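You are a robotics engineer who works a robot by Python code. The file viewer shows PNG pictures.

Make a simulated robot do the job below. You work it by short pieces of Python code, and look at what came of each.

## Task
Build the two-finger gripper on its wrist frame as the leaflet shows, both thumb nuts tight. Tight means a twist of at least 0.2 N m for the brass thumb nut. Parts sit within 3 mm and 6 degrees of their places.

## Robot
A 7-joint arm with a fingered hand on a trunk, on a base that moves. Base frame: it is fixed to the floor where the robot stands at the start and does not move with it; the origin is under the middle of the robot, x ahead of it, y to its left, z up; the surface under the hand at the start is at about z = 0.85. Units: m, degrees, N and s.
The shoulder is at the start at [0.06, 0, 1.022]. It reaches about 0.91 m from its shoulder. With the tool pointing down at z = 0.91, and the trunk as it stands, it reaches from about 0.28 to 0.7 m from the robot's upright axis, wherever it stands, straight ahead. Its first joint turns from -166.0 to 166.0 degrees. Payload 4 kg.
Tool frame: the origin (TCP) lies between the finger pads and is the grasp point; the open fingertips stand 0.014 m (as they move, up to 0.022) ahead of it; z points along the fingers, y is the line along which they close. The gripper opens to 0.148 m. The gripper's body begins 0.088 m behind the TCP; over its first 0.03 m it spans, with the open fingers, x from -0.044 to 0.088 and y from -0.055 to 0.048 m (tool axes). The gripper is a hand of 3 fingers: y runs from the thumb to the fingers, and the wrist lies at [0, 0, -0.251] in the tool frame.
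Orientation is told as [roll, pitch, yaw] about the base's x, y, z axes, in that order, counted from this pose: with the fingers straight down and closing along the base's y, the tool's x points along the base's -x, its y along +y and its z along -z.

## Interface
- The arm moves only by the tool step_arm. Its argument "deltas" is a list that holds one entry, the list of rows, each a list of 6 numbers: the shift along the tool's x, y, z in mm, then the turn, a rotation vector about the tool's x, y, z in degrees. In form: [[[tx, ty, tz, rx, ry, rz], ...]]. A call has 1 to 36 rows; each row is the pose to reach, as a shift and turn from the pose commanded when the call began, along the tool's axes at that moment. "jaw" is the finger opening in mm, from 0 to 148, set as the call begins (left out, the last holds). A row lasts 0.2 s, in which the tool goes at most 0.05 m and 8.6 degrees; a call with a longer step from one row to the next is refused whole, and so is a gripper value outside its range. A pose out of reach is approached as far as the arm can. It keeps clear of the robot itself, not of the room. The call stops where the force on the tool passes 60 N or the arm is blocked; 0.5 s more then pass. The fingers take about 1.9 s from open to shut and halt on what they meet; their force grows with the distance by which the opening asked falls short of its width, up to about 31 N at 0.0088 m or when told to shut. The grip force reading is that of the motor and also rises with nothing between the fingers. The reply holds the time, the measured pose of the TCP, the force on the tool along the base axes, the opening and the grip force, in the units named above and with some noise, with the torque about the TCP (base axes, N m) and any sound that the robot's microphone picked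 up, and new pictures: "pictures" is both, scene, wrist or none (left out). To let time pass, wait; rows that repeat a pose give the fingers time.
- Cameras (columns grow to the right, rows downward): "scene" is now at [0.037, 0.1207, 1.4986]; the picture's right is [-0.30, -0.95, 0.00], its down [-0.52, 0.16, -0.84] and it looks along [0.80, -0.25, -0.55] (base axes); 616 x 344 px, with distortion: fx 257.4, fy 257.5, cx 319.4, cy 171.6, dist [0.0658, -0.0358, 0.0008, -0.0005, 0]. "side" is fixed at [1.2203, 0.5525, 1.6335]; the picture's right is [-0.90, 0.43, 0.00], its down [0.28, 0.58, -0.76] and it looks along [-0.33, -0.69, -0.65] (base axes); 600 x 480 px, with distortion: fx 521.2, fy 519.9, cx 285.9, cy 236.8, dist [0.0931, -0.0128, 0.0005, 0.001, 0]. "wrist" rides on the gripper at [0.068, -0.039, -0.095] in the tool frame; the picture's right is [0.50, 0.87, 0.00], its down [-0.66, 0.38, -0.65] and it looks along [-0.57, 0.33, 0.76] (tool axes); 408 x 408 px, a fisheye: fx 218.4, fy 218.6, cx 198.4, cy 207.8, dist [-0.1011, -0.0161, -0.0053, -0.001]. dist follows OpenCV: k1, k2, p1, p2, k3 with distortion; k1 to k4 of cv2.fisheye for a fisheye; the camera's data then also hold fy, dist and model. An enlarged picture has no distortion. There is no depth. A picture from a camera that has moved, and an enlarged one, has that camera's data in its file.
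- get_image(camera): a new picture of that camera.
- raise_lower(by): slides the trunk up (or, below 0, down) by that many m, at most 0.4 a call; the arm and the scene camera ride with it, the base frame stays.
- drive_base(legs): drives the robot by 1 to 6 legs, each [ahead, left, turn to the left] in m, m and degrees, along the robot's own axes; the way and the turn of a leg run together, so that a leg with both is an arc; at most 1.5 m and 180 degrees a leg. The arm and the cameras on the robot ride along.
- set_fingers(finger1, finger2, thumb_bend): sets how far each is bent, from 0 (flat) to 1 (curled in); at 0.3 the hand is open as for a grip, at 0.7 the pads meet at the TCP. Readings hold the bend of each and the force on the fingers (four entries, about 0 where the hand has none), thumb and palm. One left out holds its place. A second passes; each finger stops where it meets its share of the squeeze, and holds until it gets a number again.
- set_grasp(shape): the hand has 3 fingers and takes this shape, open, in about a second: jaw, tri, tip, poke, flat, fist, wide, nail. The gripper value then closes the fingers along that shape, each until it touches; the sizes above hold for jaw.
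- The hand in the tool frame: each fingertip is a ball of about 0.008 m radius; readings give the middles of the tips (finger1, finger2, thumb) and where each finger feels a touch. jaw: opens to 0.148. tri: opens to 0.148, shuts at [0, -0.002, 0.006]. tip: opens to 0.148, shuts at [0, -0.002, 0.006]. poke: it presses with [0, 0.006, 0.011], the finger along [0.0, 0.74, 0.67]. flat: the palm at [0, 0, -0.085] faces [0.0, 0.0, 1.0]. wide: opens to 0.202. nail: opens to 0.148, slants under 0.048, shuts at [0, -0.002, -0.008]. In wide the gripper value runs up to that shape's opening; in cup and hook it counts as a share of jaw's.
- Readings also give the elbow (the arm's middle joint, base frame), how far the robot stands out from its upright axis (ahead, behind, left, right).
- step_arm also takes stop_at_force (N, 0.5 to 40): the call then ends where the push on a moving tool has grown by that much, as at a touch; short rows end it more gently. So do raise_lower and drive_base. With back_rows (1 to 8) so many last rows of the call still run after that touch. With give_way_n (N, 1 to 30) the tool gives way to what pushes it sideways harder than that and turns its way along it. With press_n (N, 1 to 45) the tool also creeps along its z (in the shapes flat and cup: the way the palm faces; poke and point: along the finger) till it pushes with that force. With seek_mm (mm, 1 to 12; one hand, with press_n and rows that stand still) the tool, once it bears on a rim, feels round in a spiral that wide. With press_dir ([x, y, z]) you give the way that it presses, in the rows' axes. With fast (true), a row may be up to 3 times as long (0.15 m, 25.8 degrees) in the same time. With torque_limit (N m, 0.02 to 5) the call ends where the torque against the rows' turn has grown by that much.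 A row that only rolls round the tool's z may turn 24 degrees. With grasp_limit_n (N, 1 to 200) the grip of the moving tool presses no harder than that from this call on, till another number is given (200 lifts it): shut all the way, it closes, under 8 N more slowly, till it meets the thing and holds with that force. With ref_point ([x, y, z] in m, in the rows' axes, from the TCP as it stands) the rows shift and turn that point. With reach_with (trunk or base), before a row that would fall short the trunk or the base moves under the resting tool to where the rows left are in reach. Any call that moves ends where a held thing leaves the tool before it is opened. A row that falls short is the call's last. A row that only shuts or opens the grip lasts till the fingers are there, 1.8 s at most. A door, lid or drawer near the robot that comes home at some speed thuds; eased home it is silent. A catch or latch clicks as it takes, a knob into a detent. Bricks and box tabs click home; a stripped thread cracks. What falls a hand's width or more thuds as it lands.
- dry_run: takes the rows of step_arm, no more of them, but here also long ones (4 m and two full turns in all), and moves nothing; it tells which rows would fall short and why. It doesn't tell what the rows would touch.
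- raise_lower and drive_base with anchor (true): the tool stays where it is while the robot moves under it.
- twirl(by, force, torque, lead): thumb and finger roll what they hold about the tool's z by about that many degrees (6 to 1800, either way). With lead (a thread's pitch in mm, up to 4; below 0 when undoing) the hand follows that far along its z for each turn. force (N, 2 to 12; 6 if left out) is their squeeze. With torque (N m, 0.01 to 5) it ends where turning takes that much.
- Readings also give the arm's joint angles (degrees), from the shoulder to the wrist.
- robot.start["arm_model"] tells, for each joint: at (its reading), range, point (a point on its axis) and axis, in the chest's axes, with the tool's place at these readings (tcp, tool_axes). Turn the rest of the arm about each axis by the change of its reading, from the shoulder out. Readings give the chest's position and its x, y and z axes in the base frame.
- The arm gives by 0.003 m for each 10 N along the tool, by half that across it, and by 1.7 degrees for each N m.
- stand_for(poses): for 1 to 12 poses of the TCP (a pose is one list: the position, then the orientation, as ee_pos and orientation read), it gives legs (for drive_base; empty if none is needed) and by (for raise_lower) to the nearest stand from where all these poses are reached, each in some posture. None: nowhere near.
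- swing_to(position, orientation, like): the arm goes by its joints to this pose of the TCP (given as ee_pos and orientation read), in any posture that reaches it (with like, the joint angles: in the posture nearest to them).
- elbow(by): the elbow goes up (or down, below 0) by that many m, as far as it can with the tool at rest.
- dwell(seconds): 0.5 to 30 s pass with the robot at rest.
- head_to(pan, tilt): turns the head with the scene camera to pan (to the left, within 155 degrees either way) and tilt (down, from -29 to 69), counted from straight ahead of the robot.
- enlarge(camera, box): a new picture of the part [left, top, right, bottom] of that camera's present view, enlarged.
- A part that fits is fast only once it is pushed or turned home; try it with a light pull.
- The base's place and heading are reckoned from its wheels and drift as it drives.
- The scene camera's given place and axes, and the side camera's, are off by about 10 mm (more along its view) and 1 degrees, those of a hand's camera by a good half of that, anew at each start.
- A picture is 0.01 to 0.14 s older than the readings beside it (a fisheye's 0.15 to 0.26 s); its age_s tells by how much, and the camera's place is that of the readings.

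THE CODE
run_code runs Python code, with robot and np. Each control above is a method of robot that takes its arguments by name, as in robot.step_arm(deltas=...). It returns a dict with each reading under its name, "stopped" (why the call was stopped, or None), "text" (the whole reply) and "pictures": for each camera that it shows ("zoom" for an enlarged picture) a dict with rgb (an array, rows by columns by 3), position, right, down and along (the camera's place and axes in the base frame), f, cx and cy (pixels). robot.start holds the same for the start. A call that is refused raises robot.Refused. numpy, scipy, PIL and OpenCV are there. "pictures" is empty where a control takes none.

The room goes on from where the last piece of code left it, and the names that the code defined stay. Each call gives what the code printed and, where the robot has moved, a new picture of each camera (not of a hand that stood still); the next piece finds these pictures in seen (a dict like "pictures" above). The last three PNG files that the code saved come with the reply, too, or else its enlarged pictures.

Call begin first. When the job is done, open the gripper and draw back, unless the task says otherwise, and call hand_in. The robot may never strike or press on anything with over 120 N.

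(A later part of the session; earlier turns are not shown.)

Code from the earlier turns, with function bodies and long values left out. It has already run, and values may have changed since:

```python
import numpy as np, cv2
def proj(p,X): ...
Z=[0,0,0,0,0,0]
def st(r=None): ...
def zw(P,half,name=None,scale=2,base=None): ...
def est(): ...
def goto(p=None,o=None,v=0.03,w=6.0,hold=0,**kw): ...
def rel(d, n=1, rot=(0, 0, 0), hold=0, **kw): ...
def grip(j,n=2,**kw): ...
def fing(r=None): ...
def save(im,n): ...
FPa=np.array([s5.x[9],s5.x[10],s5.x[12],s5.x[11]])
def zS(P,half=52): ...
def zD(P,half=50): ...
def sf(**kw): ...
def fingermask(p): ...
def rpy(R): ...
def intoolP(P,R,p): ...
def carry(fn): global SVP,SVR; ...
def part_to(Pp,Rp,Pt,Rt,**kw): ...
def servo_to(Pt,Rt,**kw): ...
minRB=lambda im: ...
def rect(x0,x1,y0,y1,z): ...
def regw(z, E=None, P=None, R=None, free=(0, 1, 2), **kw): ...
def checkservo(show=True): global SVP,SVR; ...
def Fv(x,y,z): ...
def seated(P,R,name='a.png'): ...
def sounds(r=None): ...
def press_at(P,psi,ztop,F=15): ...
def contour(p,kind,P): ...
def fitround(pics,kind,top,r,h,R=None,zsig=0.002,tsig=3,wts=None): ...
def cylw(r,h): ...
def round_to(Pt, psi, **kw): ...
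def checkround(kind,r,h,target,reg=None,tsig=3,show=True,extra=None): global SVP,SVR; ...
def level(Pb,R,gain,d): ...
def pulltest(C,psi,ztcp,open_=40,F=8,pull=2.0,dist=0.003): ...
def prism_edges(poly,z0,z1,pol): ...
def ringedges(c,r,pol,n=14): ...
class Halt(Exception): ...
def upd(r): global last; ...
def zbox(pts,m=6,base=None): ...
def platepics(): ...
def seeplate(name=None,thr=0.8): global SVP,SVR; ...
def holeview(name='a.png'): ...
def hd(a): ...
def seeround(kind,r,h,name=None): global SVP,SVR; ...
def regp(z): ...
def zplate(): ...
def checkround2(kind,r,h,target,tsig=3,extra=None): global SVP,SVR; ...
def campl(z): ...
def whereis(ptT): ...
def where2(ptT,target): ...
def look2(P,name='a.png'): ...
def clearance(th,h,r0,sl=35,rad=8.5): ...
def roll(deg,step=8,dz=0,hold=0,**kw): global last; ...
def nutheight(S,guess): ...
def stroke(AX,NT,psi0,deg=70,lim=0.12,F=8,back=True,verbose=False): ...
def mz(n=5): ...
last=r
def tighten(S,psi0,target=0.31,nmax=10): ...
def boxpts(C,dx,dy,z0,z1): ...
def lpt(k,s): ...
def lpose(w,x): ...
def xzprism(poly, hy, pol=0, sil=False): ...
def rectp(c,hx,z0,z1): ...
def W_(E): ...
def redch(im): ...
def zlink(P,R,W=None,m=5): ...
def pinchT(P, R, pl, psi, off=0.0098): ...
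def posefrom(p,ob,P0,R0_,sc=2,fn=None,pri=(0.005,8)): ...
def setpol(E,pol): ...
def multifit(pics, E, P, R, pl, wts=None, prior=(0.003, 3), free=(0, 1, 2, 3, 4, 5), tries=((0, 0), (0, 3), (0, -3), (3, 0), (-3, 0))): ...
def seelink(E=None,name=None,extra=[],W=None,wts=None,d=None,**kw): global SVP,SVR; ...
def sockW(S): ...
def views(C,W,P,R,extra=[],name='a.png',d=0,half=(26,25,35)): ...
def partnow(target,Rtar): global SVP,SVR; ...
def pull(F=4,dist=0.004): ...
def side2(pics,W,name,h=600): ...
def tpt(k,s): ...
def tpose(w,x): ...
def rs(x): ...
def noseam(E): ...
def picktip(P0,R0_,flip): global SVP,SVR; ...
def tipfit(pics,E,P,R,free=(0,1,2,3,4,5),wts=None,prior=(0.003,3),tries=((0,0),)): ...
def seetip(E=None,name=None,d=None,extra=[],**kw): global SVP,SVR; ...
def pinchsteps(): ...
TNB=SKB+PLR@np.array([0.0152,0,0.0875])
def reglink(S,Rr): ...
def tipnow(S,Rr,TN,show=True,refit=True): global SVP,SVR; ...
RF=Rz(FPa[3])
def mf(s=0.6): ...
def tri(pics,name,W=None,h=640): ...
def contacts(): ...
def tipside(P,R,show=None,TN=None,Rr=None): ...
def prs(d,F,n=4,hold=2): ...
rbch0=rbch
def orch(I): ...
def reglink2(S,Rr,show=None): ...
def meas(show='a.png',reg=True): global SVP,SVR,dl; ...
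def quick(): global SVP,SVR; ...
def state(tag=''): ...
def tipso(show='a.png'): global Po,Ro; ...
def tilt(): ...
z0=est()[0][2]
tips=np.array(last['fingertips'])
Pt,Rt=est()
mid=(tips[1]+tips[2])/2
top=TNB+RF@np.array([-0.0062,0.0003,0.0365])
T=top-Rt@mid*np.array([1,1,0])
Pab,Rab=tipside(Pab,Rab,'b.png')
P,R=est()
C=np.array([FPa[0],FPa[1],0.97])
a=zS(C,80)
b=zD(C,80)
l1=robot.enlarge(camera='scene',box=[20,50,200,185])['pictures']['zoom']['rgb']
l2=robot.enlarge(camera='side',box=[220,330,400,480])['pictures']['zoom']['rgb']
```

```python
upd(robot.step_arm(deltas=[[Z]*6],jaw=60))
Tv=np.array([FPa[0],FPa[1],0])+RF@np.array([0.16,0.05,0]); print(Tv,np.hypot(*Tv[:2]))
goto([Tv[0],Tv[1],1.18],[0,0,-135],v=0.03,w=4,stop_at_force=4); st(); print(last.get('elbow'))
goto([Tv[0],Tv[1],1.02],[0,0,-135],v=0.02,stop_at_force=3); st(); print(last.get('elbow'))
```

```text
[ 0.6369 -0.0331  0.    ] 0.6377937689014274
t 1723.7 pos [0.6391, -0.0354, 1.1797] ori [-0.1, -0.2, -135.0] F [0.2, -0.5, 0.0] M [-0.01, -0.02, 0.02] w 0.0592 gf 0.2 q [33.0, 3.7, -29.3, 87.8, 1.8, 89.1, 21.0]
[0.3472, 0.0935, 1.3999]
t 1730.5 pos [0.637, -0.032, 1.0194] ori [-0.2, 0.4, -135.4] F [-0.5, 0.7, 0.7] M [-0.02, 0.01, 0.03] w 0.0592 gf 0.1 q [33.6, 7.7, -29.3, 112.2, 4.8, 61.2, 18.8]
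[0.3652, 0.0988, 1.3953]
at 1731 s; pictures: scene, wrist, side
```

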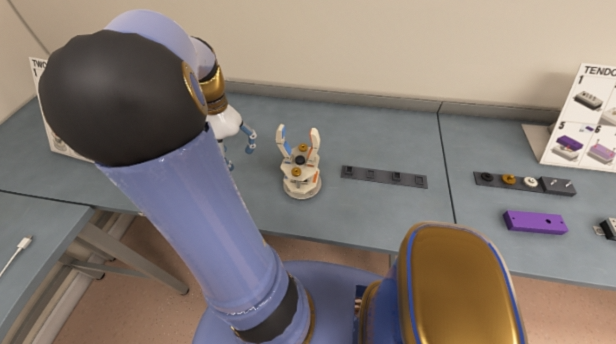

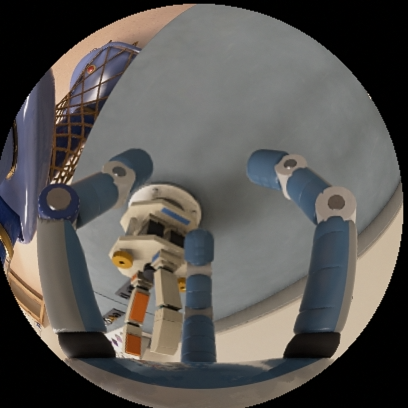

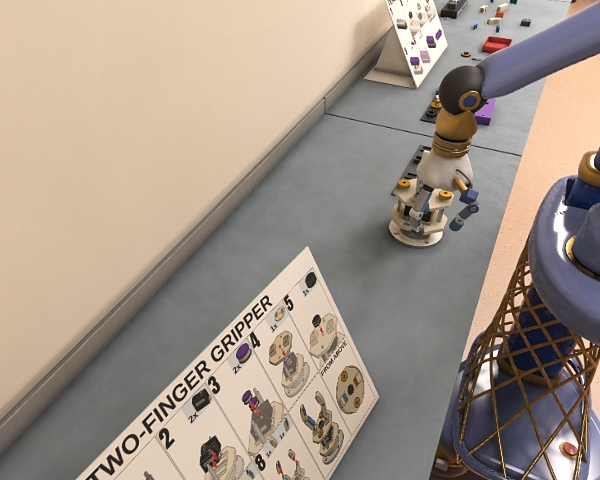

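```python
goto([Tv[0],Tv[1],0.925],[0,0,-130],v=0.015,stop_at_force=3); upd(robot.dwell(seconds=0.6)); st()
z=zw(np.array([FPa[0],FPa[1],0.955]),55)
save(cv2.resize(z['rgb'][::-1,::-1].copy(),None,fx=3,fy=3,interpolation=cv2.INTER_CUBIC),'a.png')
goto([Tv[0],Tv[1],1.18],[0,0,-130],v=0.03,stop_at_force=4)
```

```text
t 1735.3 pos [0.6378, -0.0336, 0.9246] ori [0.2, -0.2, -130.1] F [-0.1, 0.7, 0.2] M [0.03, 0.04, 0.03] w 0.0592 gf 0.1 q [36.4, 16.8, -27.1, 120.2, 10.4, 45.0, 8.6]
at 1746 s; pictures: scene, wrist, side, a.png
```

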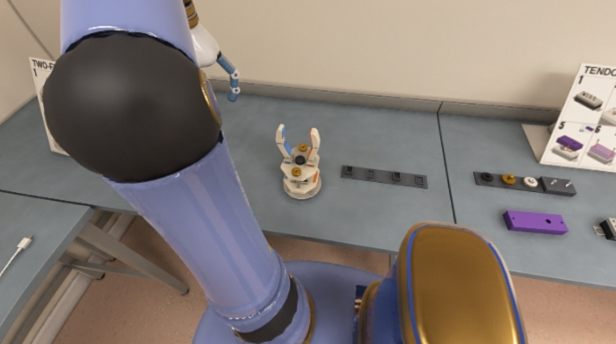

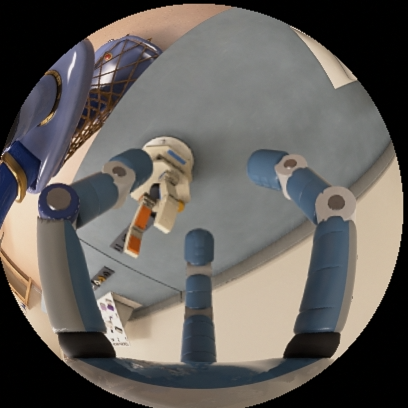

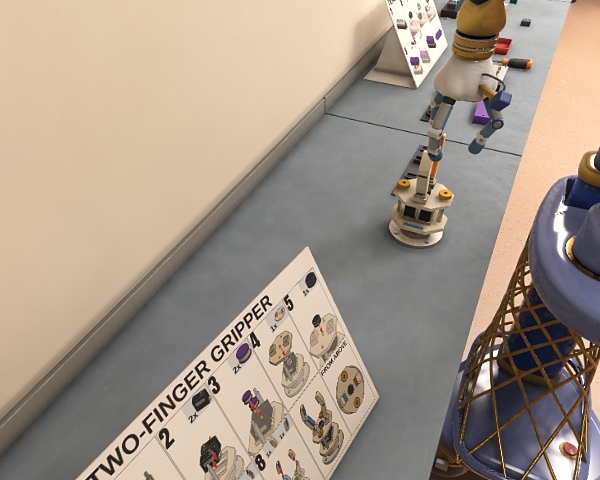

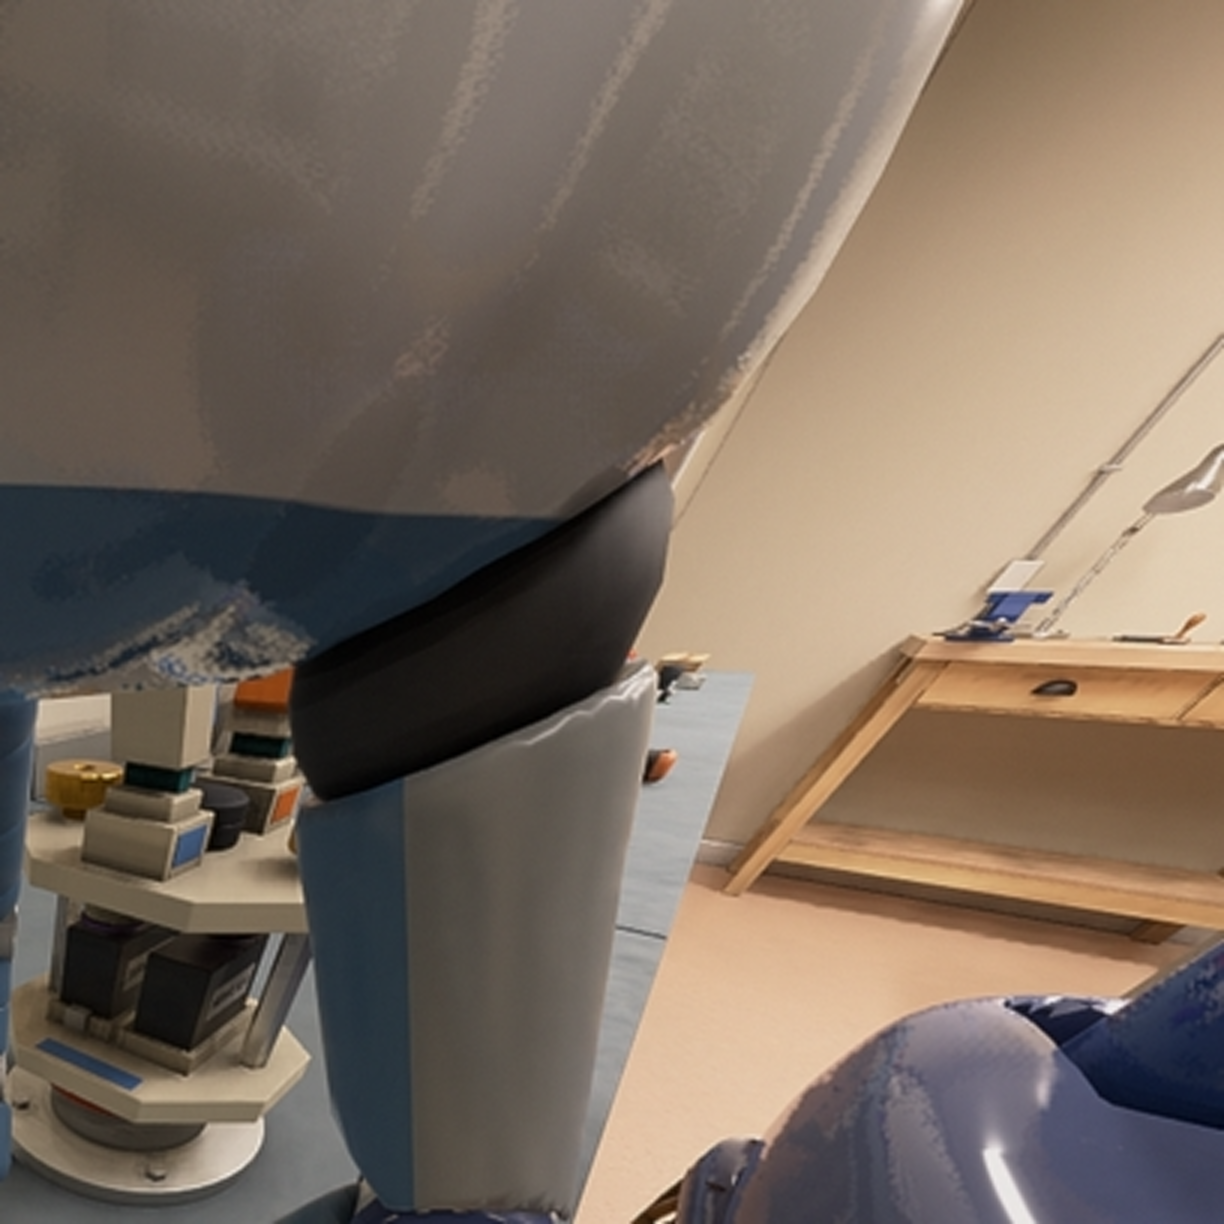

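```python
C=np.array([FPa[0],FPa[1],0.98])
a=zS(C,75)
goto([0.44,-0.36,1.2],[0,0,-112],v=0.03,w=4,stop_at_force=4)
upd(robot.step_arm(deltas=[[Z]*8],jaw=148)); upd(robot.dwell(seconds=3)); st(); fing()
b=zD(C,50)
def hole(p,guess):
    u=proj(p,guess)[0]; r=int(0.006*p['f']/np.linalg.norm(guess-p['position']))
    x0,y0=int(u[0])-r,int(u[1])-r; s=p['rgb'][y0:y0+2*r+1,x0:x0+2*r+1].astype(float)[...,0]
    w=np.clip(np.percentile(s,60)*0.75-s,0,None); yy,xx=np.mgrid[:s.shape[0],:s.shape[1]]
    return np.array([x0+(w*xx).sum()/w.sum(),y0+(w*yy).sum()/w.sum()])
from scipy.optimize import least_squares
for sy in (1,-1):
    g=np.array([FPa[0],FPa[1],0.976])+RF@np.array([0,sy*0.04,0])
    for it in range(3):
        ua,ub=hole(a,g),hole(b,g)
        s=least_squares(lambda X:np.r_[proj(a,X)[0]-ua,proj(b,X)[0]-ub],g,x_scale=1e-3); g=s.x
    print(sy,(RF.T@(g-np.array([FPa[0],FPa[1],0.9617]))*1000).round(1),s.fun.round(2))
save(np.hstack([cv2.resize(a['rgb'],None,fx=2.8,fy=2.8,interpolation=cv2.INTER_CUBIC)[:958,450:1270],cv2.resize(b['rgb'],None,fx=2,fy=2,interpolation=cv2.INTER_CUBIC)[:958,150:1050]]),'a.png')
```

```text
t 1767.5 pos [0.4372, -0.3585, 1.1971] ori [0.3, 0.4, -112.4] F [-0.3, 0.9, 0.0] M [0.02, 0.01, -0.04] w 0.1467 gf 0.1 q [87.9, 30.0, -43.7, 53.9, 21.1, 102.8, -62.0]
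w 0.1467 gf 0.1 ff [0.0, 0.1, 0.0, 0.1, 0.0, 0.1] tips [[70.7, 40.3, 4.8], [-70.4, 41.3, 5.3], [0.0, -82.1, 6.0]] bend [0.3, 0.3, 0.3] ['mean force: [-0.07, 0.04, 0.0]']
1 [ 0.3 45.1 13.8] [-0.45  1.01 -0.36 -0.49]
-1 [  0.4 -44.8  13.9] [-0.5   1.2  -0.37 -0.57]
at 1768 s; pictures: scene, wrist, side, a.png
```

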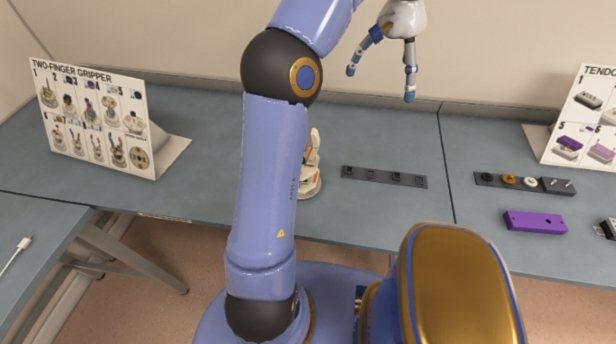

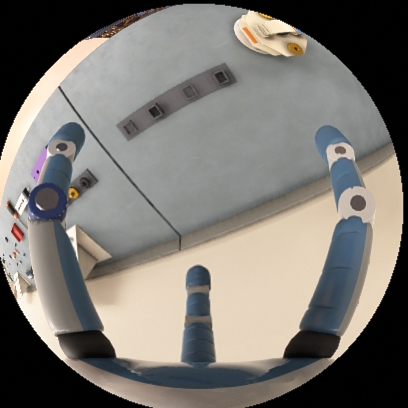

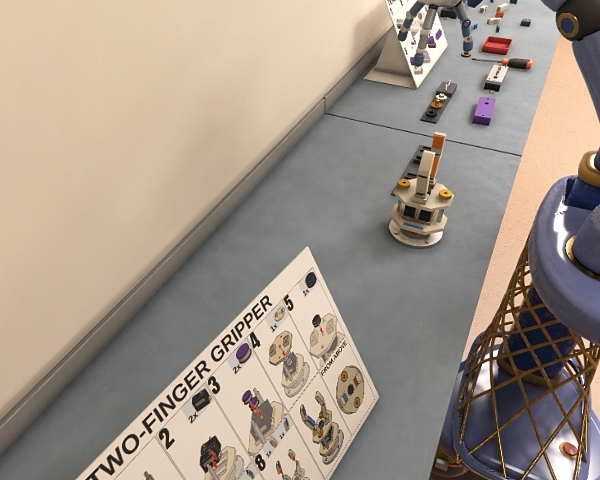

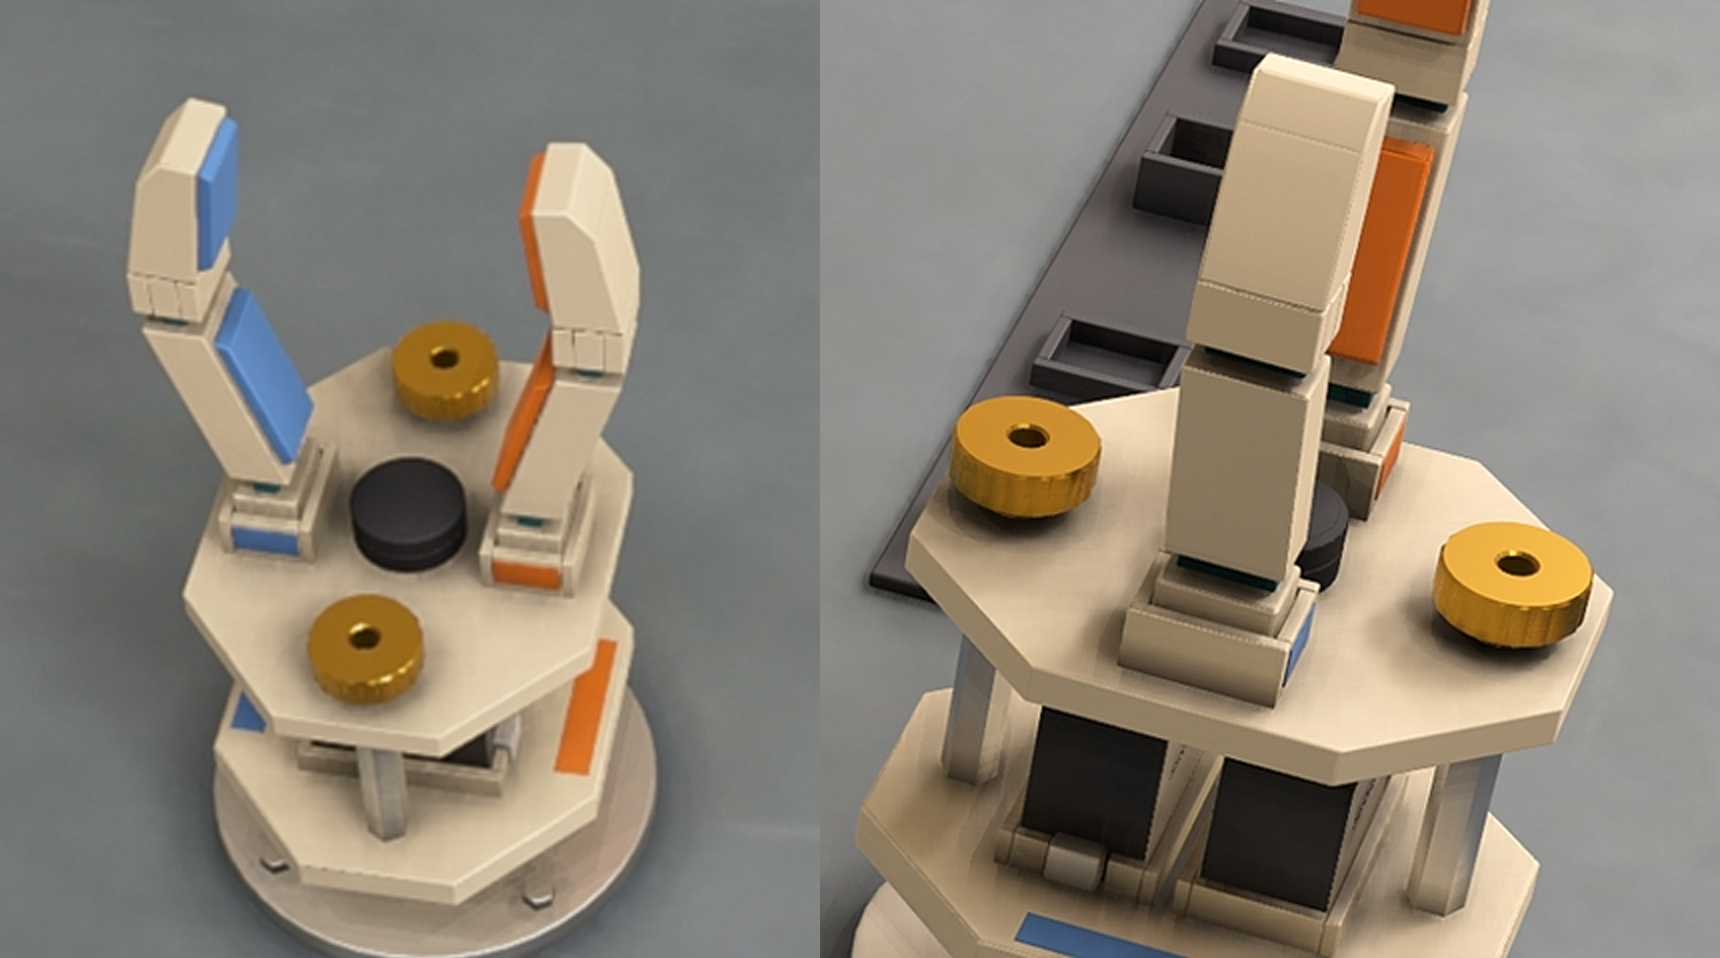

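Request:
hand_in()

```text
Handed in.
```

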